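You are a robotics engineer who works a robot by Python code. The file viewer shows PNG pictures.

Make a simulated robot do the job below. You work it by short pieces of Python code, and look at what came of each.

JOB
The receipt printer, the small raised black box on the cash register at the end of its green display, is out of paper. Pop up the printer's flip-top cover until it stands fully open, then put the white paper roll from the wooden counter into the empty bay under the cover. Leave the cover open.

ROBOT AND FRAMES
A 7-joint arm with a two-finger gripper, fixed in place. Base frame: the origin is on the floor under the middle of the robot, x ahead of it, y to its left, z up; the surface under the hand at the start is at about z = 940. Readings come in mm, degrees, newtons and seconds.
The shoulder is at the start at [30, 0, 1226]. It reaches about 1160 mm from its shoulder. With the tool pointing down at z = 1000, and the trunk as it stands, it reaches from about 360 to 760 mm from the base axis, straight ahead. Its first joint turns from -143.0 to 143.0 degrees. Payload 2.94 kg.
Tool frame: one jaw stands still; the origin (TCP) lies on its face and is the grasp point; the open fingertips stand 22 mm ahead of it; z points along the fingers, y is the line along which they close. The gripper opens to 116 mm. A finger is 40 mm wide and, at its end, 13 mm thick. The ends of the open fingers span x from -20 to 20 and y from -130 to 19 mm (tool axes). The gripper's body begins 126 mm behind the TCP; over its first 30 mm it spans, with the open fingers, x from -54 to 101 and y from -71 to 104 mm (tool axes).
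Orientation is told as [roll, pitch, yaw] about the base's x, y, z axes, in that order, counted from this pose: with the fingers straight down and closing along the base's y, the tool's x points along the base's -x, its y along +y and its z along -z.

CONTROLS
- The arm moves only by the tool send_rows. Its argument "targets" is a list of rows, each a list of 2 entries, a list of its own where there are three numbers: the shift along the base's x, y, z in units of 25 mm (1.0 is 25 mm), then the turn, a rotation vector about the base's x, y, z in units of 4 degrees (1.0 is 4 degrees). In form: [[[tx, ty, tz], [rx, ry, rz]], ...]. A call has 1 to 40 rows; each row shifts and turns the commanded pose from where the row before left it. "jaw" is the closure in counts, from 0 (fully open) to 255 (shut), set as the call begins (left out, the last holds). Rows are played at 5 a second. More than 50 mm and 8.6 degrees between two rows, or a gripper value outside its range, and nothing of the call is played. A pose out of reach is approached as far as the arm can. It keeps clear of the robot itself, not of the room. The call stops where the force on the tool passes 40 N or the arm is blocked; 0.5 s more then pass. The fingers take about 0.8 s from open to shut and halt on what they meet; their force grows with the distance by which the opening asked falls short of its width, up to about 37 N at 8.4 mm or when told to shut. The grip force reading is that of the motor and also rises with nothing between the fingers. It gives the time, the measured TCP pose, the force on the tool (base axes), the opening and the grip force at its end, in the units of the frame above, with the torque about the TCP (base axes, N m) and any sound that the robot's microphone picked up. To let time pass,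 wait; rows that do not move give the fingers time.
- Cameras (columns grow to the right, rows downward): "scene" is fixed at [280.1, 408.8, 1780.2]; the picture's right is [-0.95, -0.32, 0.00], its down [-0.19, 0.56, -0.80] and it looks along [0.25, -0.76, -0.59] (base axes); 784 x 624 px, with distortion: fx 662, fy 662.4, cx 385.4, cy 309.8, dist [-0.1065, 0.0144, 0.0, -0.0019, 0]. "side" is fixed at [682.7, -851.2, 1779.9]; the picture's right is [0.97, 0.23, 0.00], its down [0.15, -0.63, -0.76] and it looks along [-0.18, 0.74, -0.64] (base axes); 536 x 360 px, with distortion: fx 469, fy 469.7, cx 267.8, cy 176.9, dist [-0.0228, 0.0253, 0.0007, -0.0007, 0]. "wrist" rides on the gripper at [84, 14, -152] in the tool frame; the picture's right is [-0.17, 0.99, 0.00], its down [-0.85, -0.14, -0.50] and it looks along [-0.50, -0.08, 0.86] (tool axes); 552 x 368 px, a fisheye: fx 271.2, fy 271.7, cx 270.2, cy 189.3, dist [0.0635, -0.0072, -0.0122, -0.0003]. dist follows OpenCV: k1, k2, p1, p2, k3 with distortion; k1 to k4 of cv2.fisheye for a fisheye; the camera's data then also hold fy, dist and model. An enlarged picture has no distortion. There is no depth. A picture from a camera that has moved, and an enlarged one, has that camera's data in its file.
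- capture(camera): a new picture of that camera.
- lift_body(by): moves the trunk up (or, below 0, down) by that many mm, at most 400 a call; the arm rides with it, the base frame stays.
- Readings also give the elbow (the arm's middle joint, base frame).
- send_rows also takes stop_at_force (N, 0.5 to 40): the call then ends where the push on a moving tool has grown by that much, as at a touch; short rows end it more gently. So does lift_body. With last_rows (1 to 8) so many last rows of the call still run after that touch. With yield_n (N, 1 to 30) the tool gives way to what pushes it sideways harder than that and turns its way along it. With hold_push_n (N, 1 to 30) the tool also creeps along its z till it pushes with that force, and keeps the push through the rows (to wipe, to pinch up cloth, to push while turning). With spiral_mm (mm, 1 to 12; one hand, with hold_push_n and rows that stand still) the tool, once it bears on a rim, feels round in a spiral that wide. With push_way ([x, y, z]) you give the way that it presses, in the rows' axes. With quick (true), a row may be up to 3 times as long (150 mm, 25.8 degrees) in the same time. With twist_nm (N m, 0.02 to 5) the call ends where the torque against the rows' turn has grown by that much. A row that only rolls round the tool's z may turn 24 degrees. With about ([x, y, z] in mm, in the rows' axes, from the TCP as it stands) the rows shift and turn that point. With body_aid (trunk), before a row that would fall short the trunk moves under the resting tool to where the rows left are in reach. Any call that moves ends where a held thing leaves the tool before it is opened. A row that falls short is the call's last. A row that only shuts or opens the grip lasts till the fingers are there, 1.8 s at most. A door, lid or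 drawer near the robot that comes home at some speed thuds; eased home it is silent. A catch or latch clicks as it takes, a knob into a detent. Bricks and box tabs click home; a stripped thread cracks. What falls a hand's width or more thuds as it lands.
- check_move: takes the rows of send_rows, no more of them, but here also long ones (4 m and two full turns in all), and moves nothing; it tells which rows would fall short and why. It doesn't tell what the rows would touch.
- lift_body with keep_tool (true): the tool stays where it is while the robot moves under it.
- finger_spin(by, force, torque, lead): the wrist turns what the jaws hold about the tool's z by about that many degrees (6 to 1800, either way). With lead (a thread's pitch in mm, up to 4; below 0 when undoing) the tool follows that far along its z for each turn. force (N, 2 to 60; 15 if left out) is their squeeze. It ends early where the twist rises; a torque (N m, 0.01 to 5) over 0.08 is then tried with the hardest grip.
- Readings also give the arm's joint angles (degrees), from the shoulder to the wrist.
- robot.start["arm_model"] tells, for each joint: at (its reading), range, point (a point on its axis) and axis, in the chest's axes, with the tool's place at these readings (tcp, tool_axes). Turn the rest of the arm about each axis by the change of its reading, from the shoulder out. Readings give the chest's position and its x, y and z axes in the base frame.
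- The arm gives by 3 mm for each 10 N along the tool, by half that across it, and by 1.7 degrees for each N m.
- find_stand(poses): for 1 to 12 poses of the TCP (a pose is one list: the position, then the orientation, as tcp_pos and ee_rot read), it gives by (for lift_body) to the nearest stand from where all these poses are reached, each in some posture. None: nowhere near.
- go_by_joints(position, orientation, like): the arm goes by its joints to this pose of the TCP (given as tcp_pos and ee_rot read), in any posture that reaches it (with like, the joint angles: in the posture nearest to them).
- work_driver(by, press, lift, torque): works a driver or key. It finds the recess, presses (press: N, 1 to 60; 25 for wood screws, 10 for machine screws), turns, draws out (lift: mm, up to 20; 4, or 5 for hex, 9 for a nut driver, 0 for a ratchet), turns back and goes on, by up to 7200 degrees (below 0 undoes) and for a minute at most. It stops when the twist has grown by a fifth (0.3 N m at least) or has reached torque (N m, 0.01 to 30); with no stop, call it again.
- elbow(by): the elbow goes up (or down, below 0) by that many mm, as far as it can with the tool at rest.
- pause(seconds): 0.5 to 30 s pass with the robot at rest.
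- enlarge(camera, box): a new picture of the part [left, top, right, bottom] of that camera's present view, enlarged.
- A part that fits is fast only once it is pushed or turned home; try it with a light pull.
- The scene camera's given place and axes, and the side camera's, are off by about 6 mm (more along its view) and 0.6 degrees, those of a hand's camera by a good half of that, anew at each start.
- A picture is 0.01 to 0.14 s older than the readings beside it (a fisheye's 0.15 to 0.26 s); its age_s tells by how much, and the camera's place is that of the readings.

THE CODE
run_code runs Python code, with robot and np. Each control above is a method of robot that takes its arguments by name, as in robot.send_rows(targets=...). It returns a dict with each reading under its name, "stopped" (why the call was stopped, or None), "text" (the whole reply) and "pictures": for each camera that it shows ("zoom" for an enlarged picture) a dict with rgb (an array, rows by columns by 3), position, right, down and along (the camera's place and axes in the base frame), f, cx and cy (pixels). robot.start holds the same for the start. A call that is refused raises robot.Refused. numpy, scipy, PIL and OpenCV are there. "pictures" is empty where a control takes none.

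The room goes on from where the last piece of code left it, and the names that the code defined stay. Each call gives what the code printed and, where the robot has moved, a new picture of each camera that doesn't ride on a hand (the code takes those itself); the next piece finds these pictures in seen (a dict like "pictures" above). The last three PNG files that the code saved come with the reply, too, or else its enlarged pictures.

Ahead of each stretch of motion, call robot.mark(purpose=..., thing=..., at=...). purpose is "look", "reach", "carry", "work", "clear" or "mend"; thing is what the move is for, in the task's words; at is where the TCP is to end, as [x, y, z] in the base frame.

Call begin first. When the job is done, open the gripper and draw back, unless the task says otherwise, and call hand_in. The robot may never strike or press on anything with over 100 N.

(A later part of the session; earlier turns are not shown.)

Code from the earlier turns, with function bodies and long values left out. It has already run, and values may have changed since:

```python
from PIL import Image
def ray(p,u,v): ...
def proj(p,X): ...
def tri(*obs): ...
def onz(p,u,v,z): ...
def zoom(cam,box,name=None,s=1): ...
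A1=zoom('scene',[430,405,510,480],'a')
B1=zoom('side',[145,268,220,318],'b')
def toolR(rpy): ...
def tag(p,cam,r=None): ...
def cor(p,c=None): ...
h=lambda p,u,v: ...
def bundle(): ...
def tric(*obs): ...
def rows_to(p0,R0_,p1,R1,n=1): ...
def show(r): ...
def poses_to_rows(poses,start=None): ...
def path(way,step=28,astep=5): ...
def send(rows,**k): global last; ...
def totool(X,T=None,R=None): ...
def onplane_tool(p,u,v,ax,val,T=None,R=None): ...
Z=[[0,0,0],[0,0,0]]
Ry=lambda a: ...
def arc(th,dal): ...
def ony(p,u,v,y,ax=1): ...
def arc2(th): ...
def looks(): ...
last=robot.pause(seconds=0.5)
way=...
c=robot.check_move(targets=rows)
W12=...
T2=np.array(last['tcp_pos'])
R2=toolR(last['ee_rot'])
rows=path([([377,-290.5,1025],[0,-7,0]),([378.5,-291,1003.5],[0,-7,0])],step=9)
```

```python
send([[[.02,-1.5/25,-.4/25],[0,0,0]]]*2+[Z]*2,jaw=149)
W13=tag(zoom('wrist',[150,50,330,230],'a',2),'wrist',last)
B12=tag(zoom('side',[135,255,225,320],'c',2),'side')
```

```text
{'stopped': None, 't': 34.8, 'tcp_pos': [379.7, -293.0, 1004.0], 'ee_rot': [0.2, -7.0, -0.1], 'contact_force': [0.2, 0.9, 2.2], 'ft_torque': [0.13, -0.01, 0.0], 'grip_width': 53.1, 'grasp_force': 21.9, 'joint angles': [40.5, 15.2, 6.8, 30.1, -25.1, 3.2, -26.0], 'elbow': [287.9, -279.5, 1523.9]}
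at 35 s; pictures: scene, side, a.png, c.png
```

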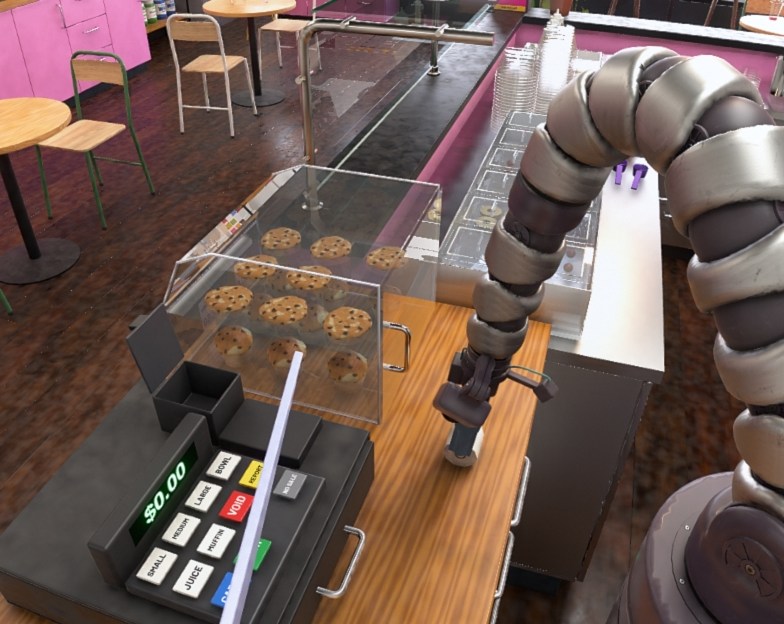

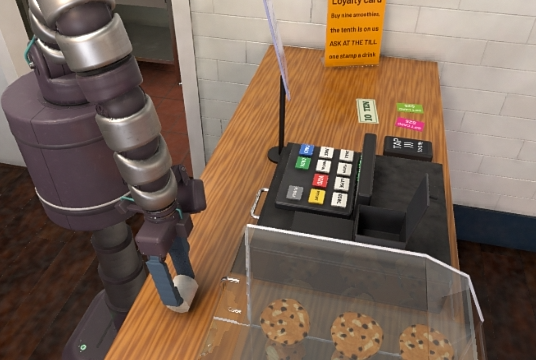

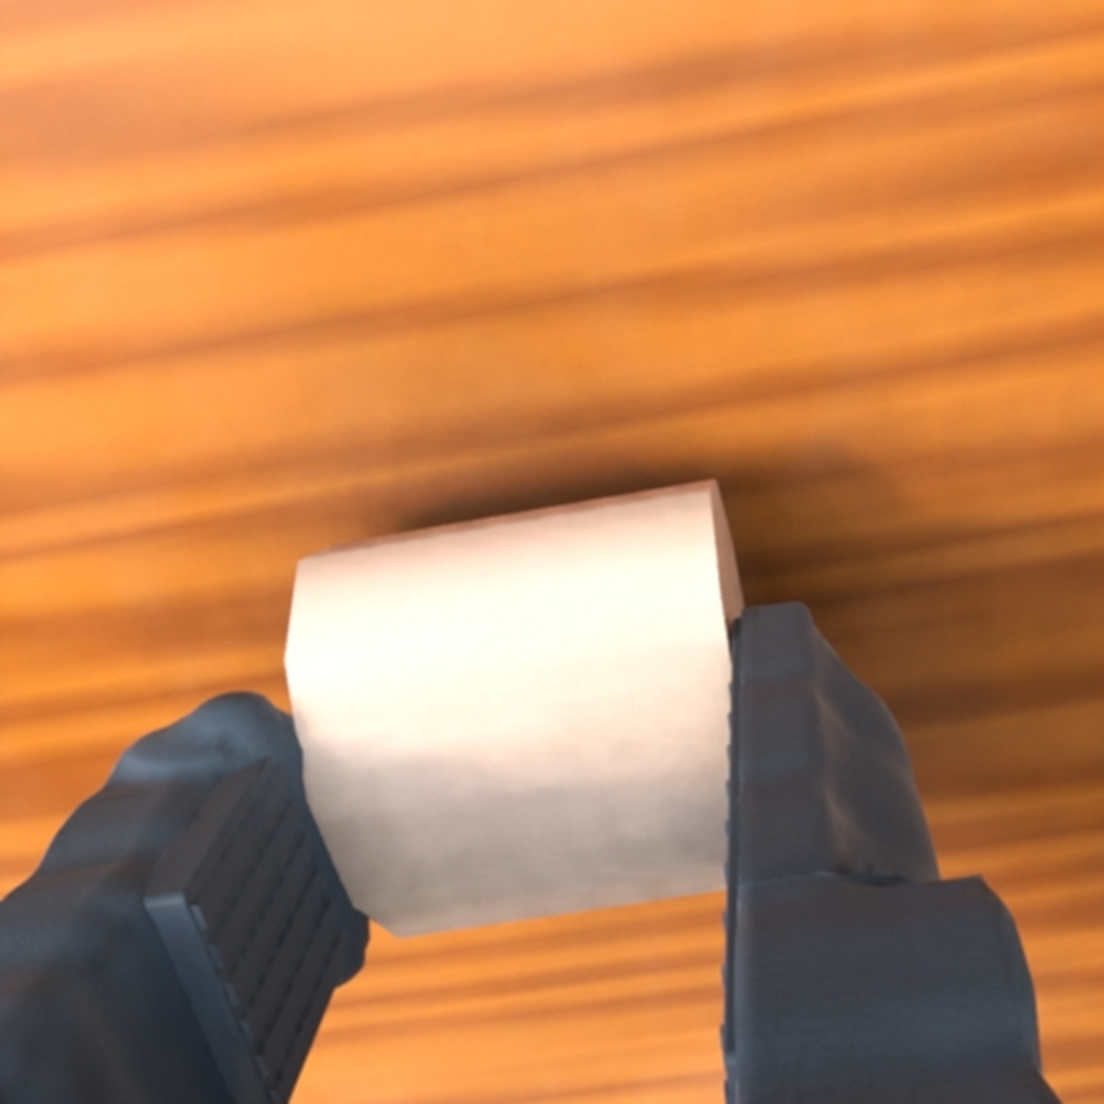

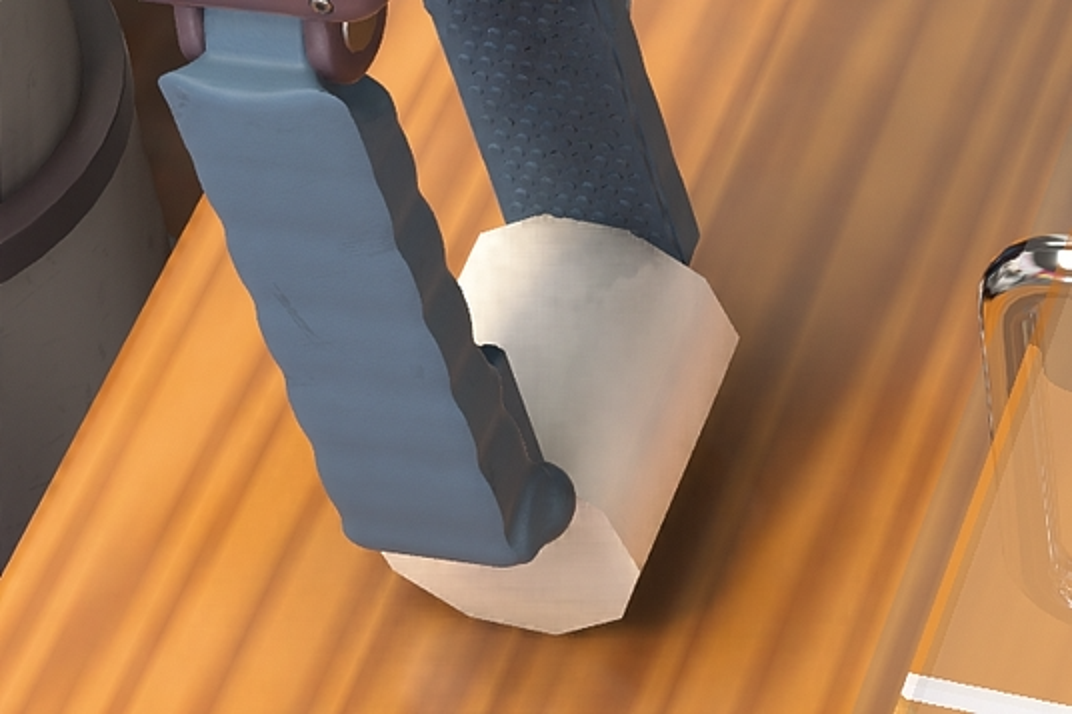

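```python
o=[0,-7,0]
rows=path([([381,-291,1055],o),([435,-238,1165],o),([560,-175,1213],o),([700,-148,1215],o),([757,-145,1198],o)],step=27)
c=robot.check_move(targets=rows+[[[0,0,-2.4],[0,0,0]]]);print(len(rows),c['text'])
if 'every row' in c['text']:
    robot.mark(purpose='carry',thing='white paper roll',at=[757,-145,1140])
    send(rows)
    W14=tag(zoom('wrist',[150,50,330,230],'a',2),'wrist',last)
    A14=tag(zoom('scene',[115,305,275,435],'b'),'scene');B14=tag(zoom('side',[320,160,455,255],'c',2),'side')
```

```text
27 every row is in reach
{'stopped': None, 't': 41.2, 'tcp_pos': [755.9, -145.3, 1196.2], 'ee_rot': [-0.3, -6.9, 0.0], 'contact_force': [0.2, -0.6, -1.6], 'ft_torque': [-0.01, -0.05, -0.03], 'grip_width': 53.1, 'grasp_force': 21.9, 'joint angles': [5.2, 24.3, 4.4, 2.3, -1.2, 30.3, -13.8], 'elbow': [495.3, -86.7, 1522.7]}
at 41 s; pictures: scene, side, a.png, b.png, c.png
```

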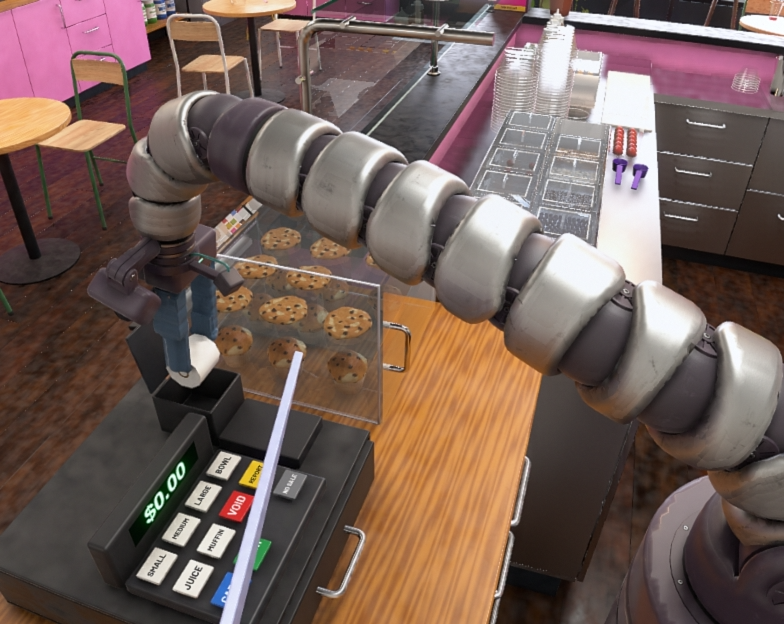

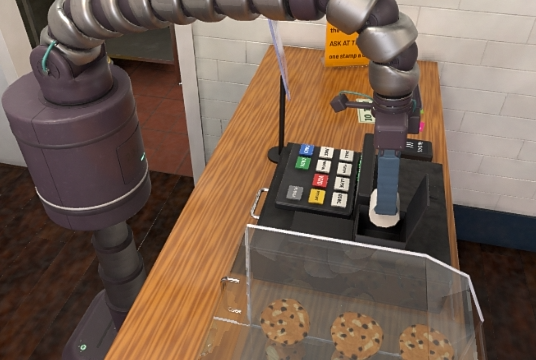

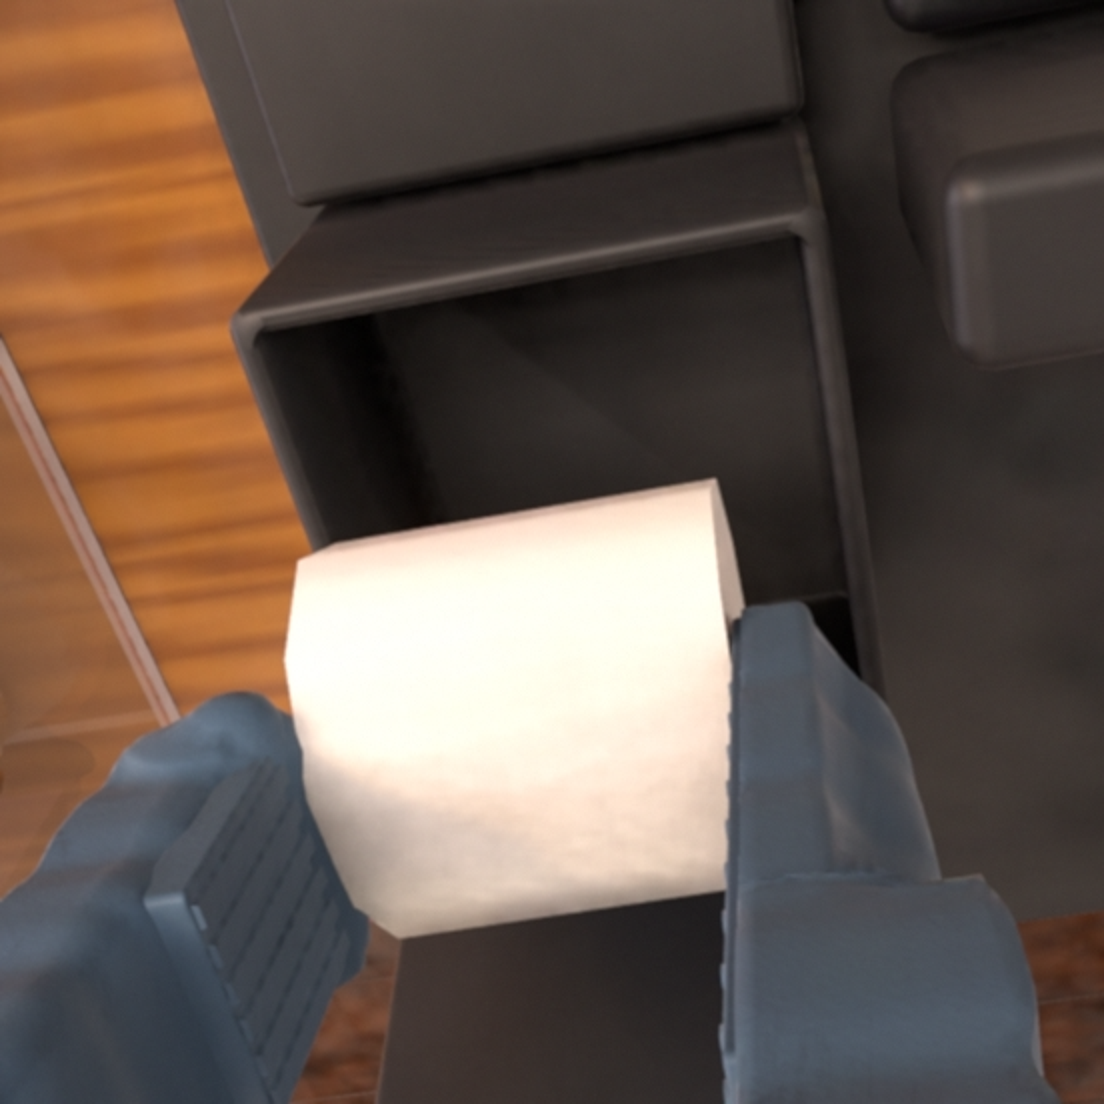

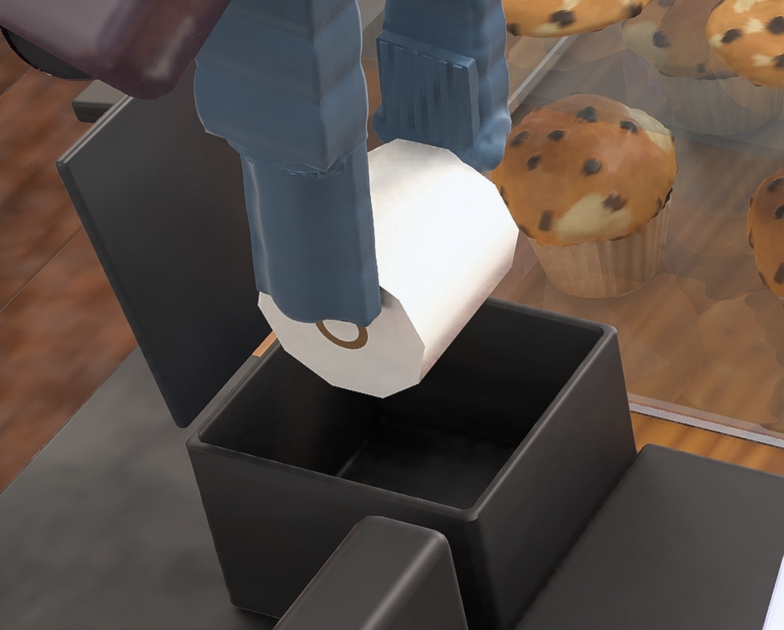

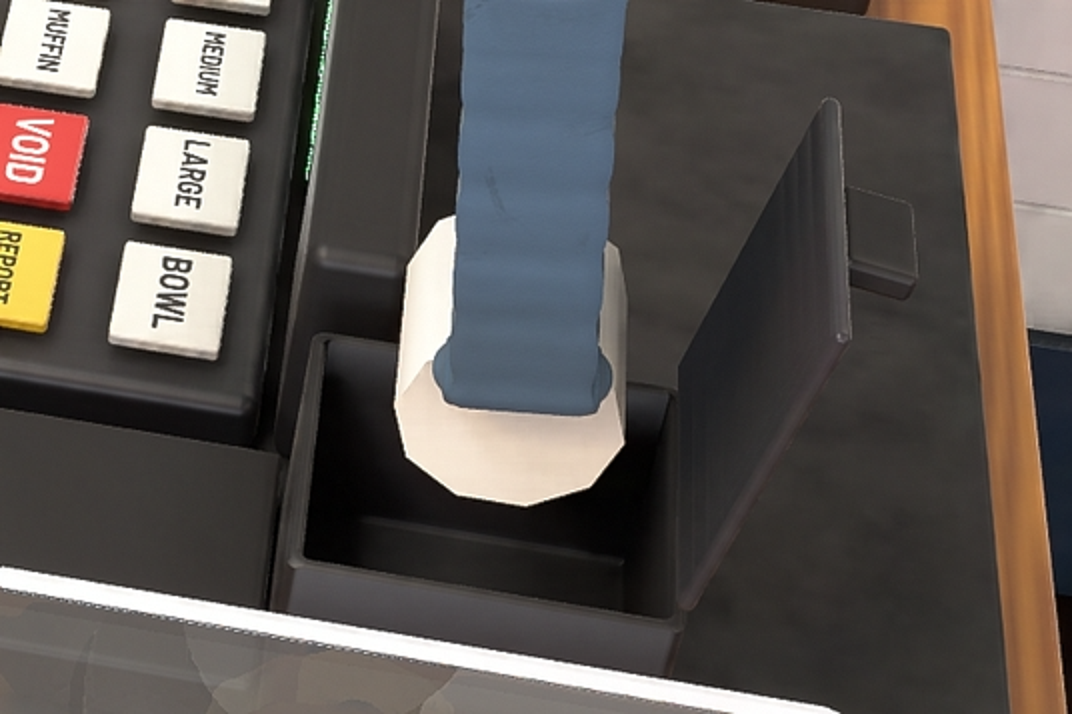

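```python
print('inner FL',onz(cor(W14),*h(W14,803,235)[1:],1116),'inner FR',onz(cor(W14),*h(W14,255,333)[1:],1116))
rows=path([([758,-144.5,1142],[0,-7,0])],step=8)
send(rows,stop_at_force=4)
W15=tag(zoom('wrist',[150,50,330,230],'a',2),'wrist',last)
A15=tag(zoom('scene',[115,305,275,435],'b'),'scene');B15=tag(zoom('side',[320,160,455,255],'c',2),'side')
```

```text
inner FL [ 712.7 -131.4 1116. ] inner FR [ 712.5 -213.4 1116. ]
{'stopped': None, 't': 44.1, 'tcp_pos': [759.0, -144.5, 1141.9], 'ee_rot': [-0.3, -6.8, 0.0], 'contact_force': [0.5, 0.6, -1.3], 'ft_torque': [0.02, 0.02, 0.0], 'grip_width': 53.1, 'grasp_force': 21.9, 'joint angles': [5.3, 25.0, 4.3, 3.8, -0.9, 27.6, -13.6], 'elbow': [498.9, -88.9, 1495.7]}
at 44 s; pictures: scene, side, a.png, b.png, c.png
```

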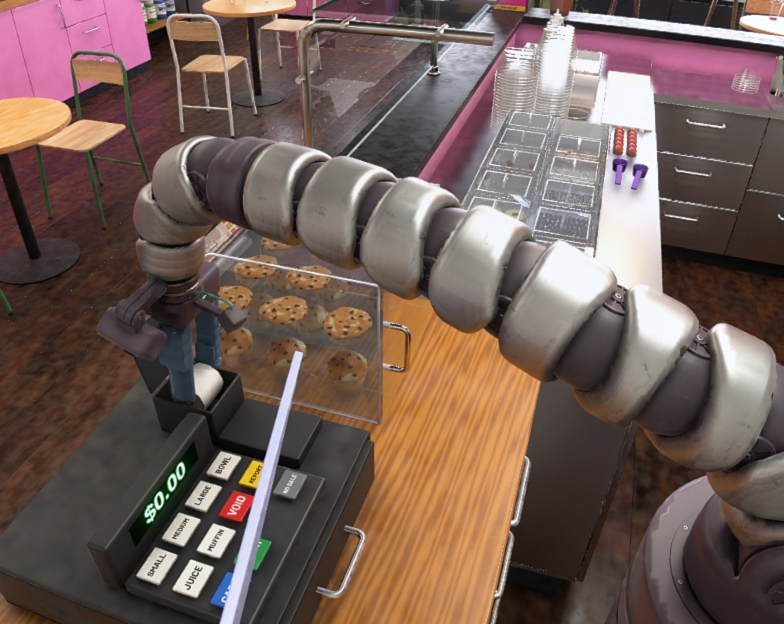

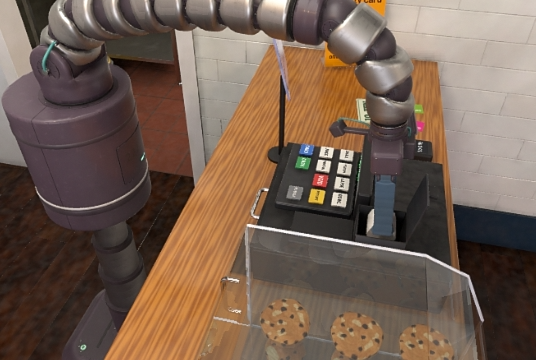

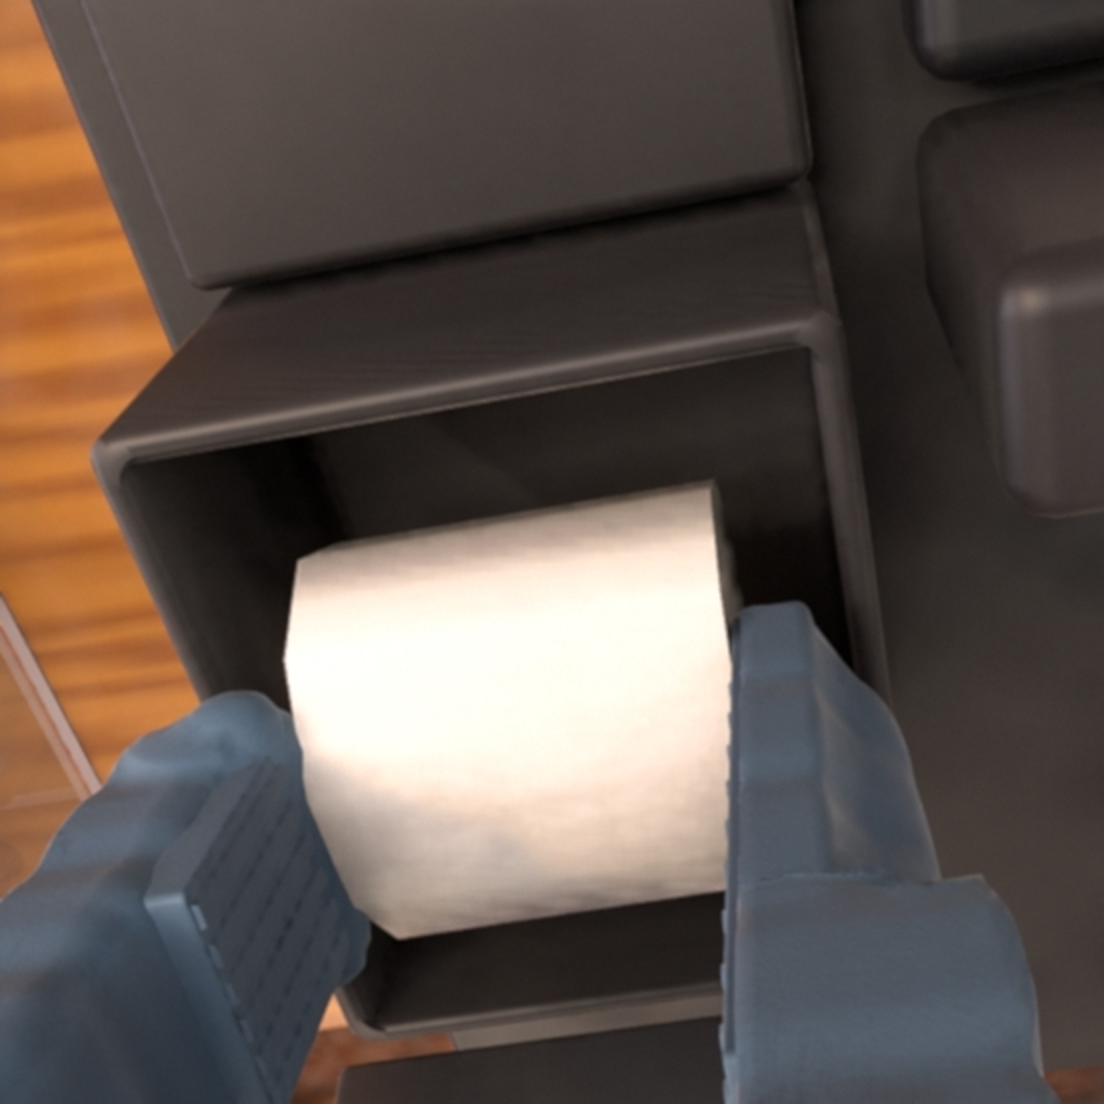

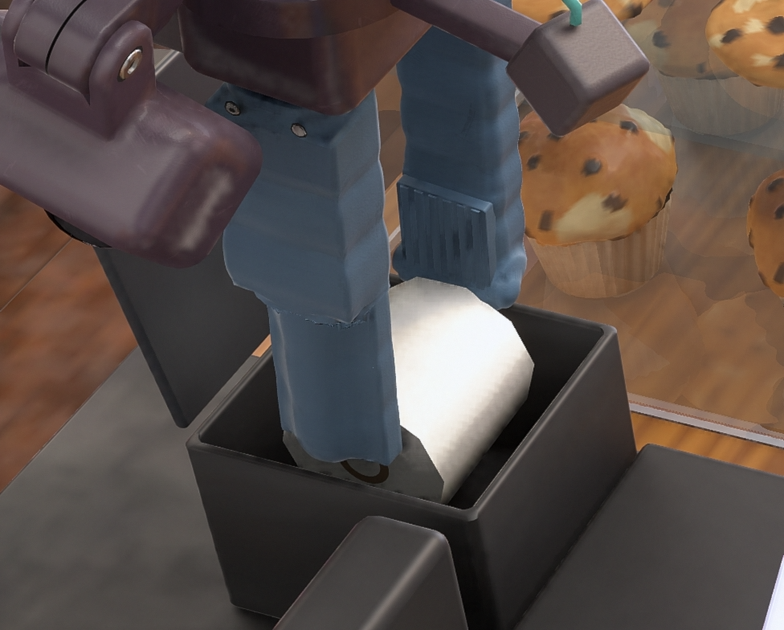

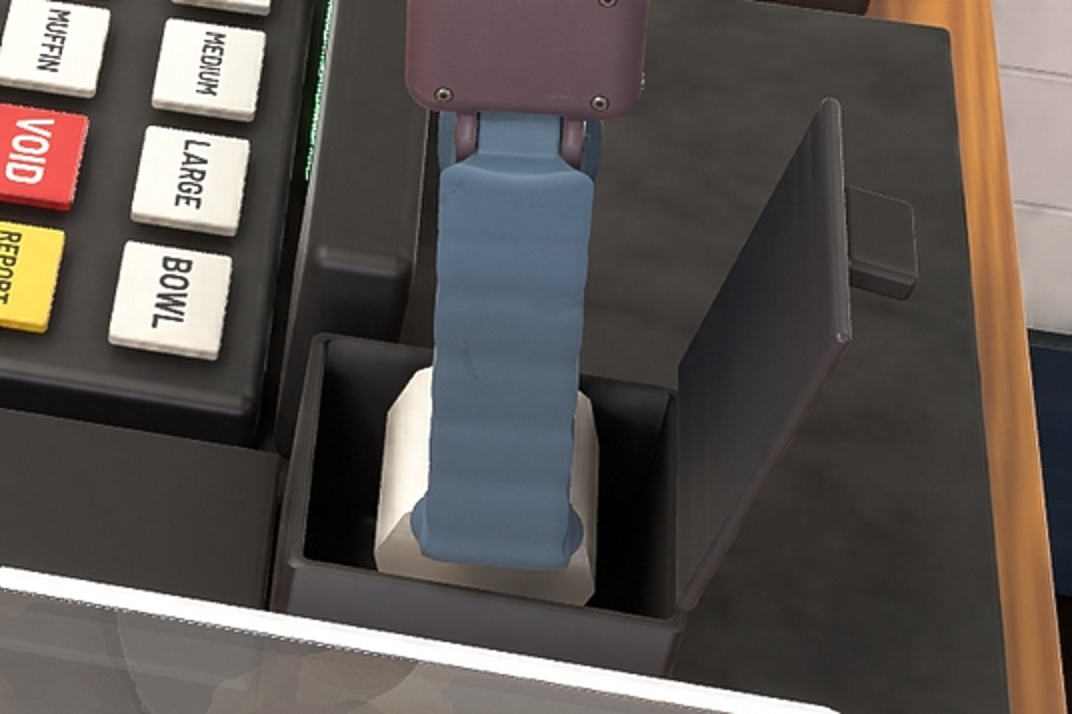

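```python
robot.mark(purpose='clear',thing='white paper roll',at=[759,-144.5,1142])
send([Z]*3,jaw=115);print(last['text'][-300:])
W16=tag(zoom('wrist',[150,50,330,230],'a',2),'wrist',last)
A16=tag(zoom('scene',[115,305,275,435],'b'),'scene')
```

```text
{'stopped': None, 't': 45.1, 'tcp_pos': [758.8, -145.2, 1143.4], 'ee_rot': [-0.2, -6.8, -0.2], 'contact_force': [0.2, -1.0, 0.6], 'ft_torque': [-0.01, -0.03, -0.01], 'grip_width': 63.7, 'grasp_force': 0.0, 'joint angles': [5.3, 25.1, 4.4, 3.6, -0.8, 27.8, -13.7], 'elbow': [502.8, -90.7, 1493.0]}
int angles: [5.3, 25.1, 4.4, 3.6, -0.8, 27.8, -13.7]
elbow: [502.8, -90.7, 1493.0]
joints allow a turn about the tool's z of: [190.0, -170.0]
trunk travel left (down, up): [-404.0, 86.0]
chest position: [3.7, -1.9, 1309.5]
chest axes: [[1.0, 0.0, -0.0025], [0.0, 1.0, 0.0005], [0.0025, -0.0005, 1.0]]
at 45 s; pictures: scene, side, a.png, b.png
```

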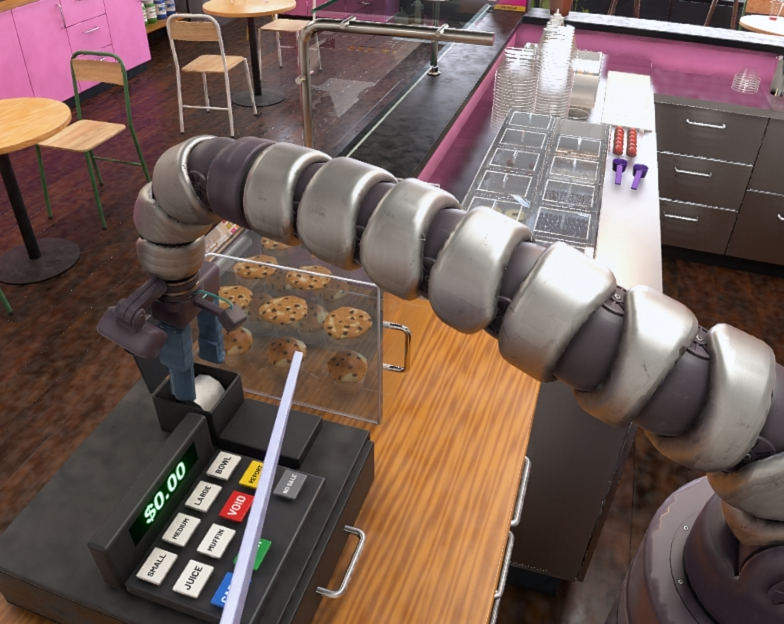

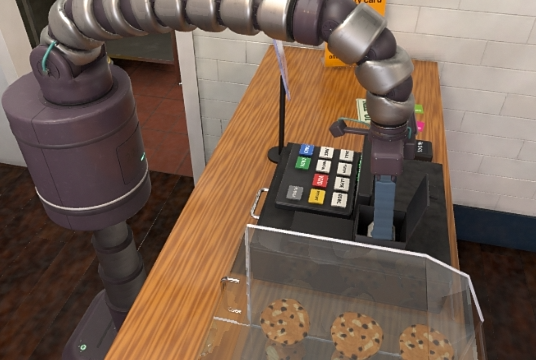

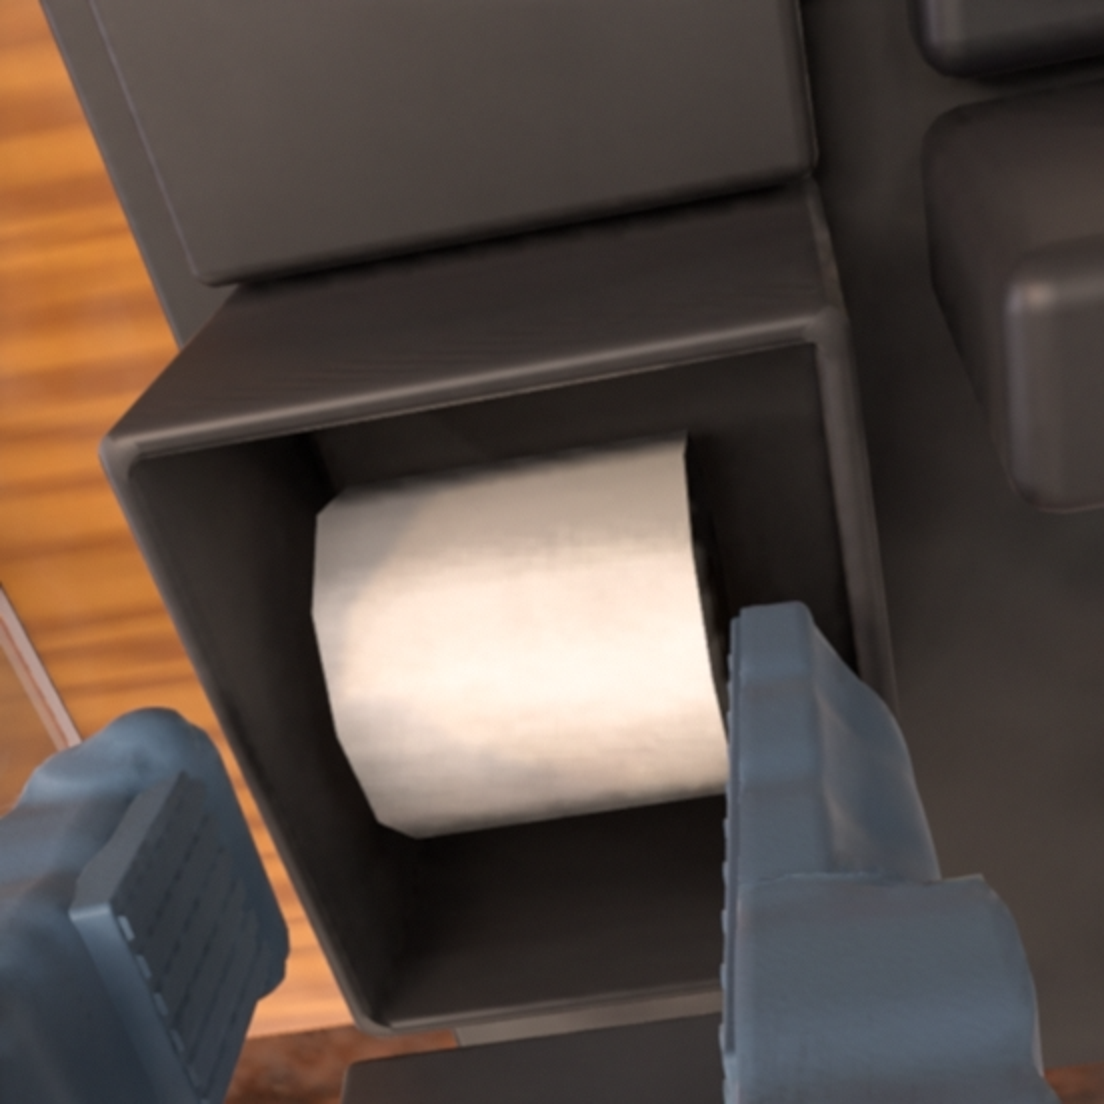

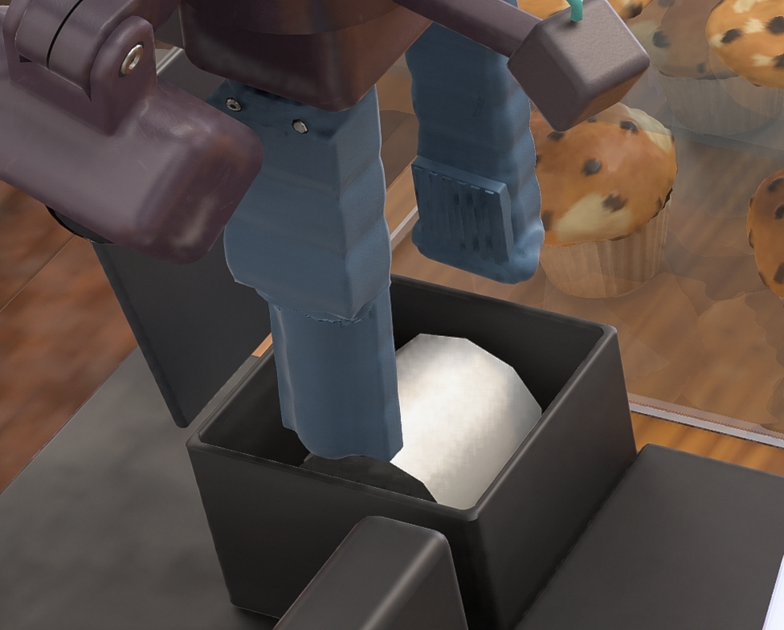

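```python
rows=path([([748,-146,1195],o),([635,-155,1320],o)],step=28)
c=robot.check_move(targets=rows);print(c['text'])
if 'every row' in c['text']:
    robot.mark(purpose='clear',thing='white paper roll',at=[635,-155,1320])
    send(rows,jaw=0)
    W17=tag(robot.capture(camera='wrist')['pictures']['wrist'],'wrist',last)
    Image.fromarray(W17['rgb']).resize((1104,736),Image.BICUBIC).save('a.png')
    A17=tag(zoom('scene',[105,295,255,425],'b'),'scene');B17=tag(zoom('side',[320,160,455,255],'c',2),'side')
```

```text
every row is in reach
{'stopped': None, 't': 47.9, 'tcp_pos': [634.9, -153.9, 1318.4], 'ee_rot': [0.1, -7.1, 0.3], 'contact_force': [0.0, 0.4, 0.2], 'ft_torque': [-0.03, -0.02, 0.03], 'grip_width': 116.0, 'grasp_force': 0.0, 'joint angles': [8.9, 13.4, 4.5, 12.7, -4.9, 27.2, -15.1], 'elbow': [380.3, -98.0, 1672.3]}
at 48 s; pictures: scene, side, a.png, b.png, c.png
```

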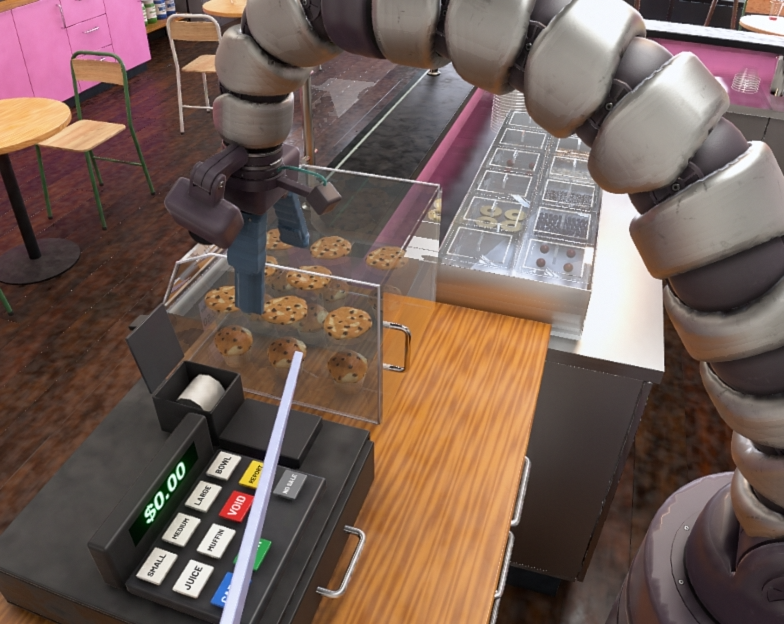

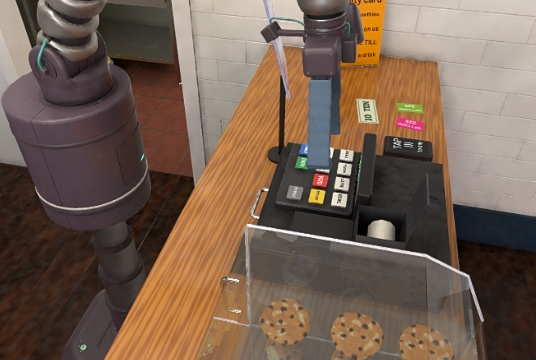

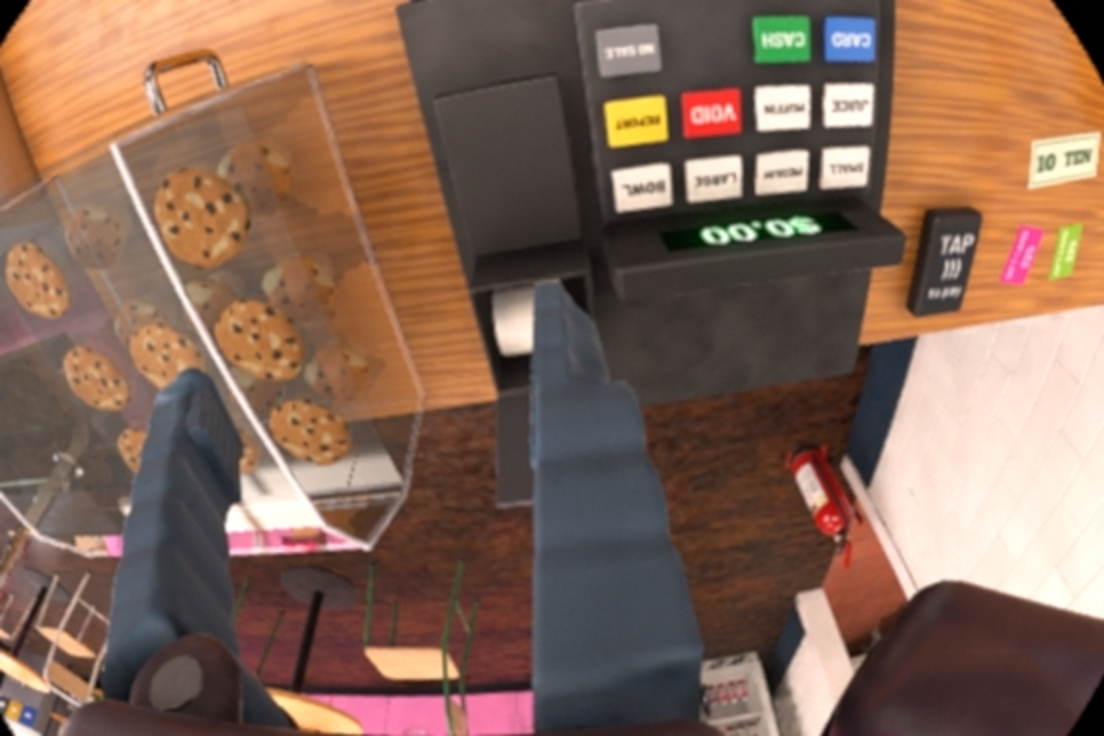

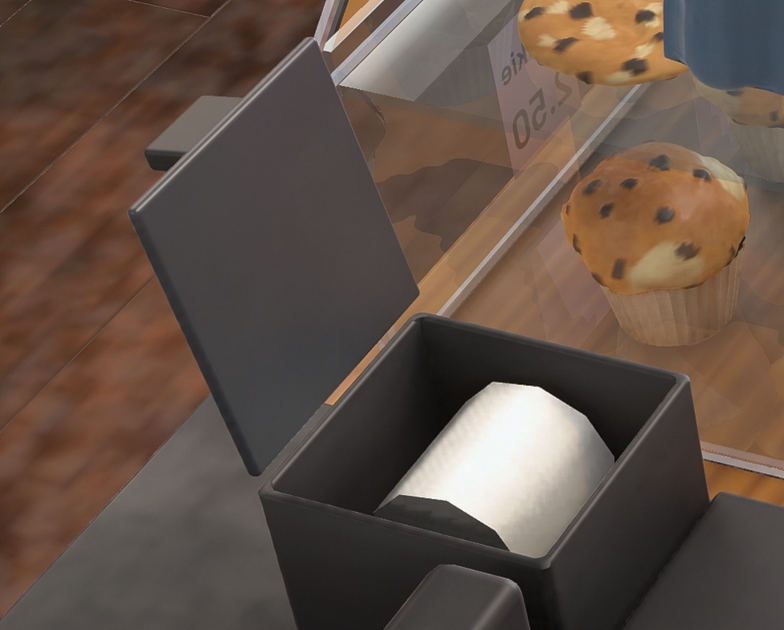

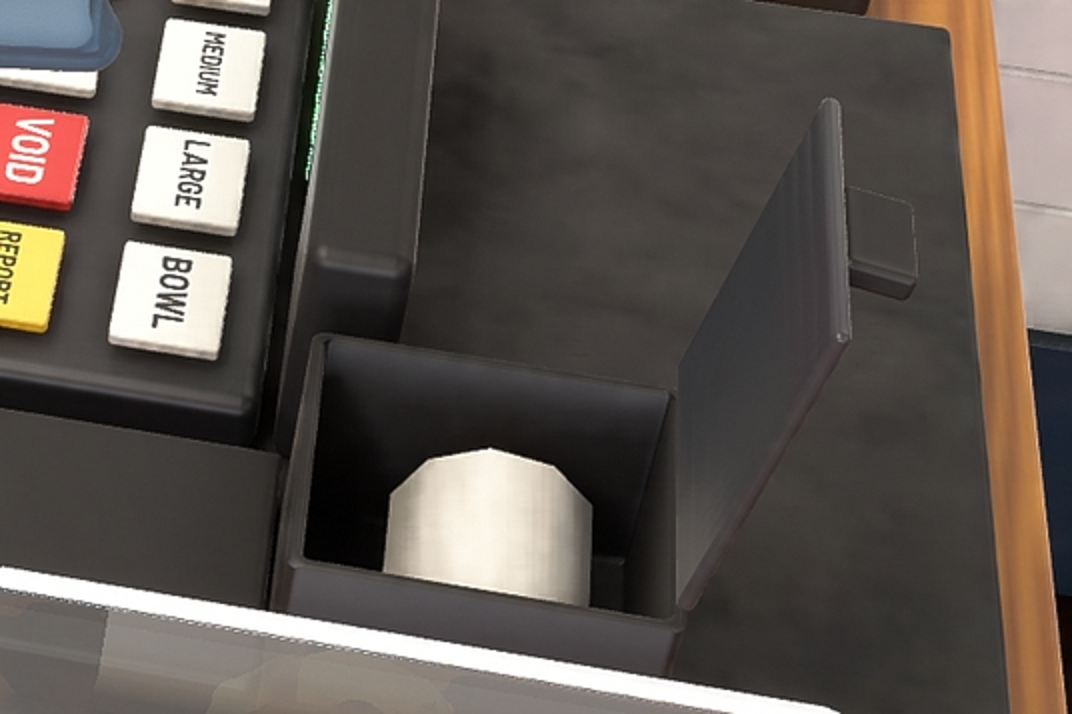

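Request:
hand_in()

```text
Handed in.
```

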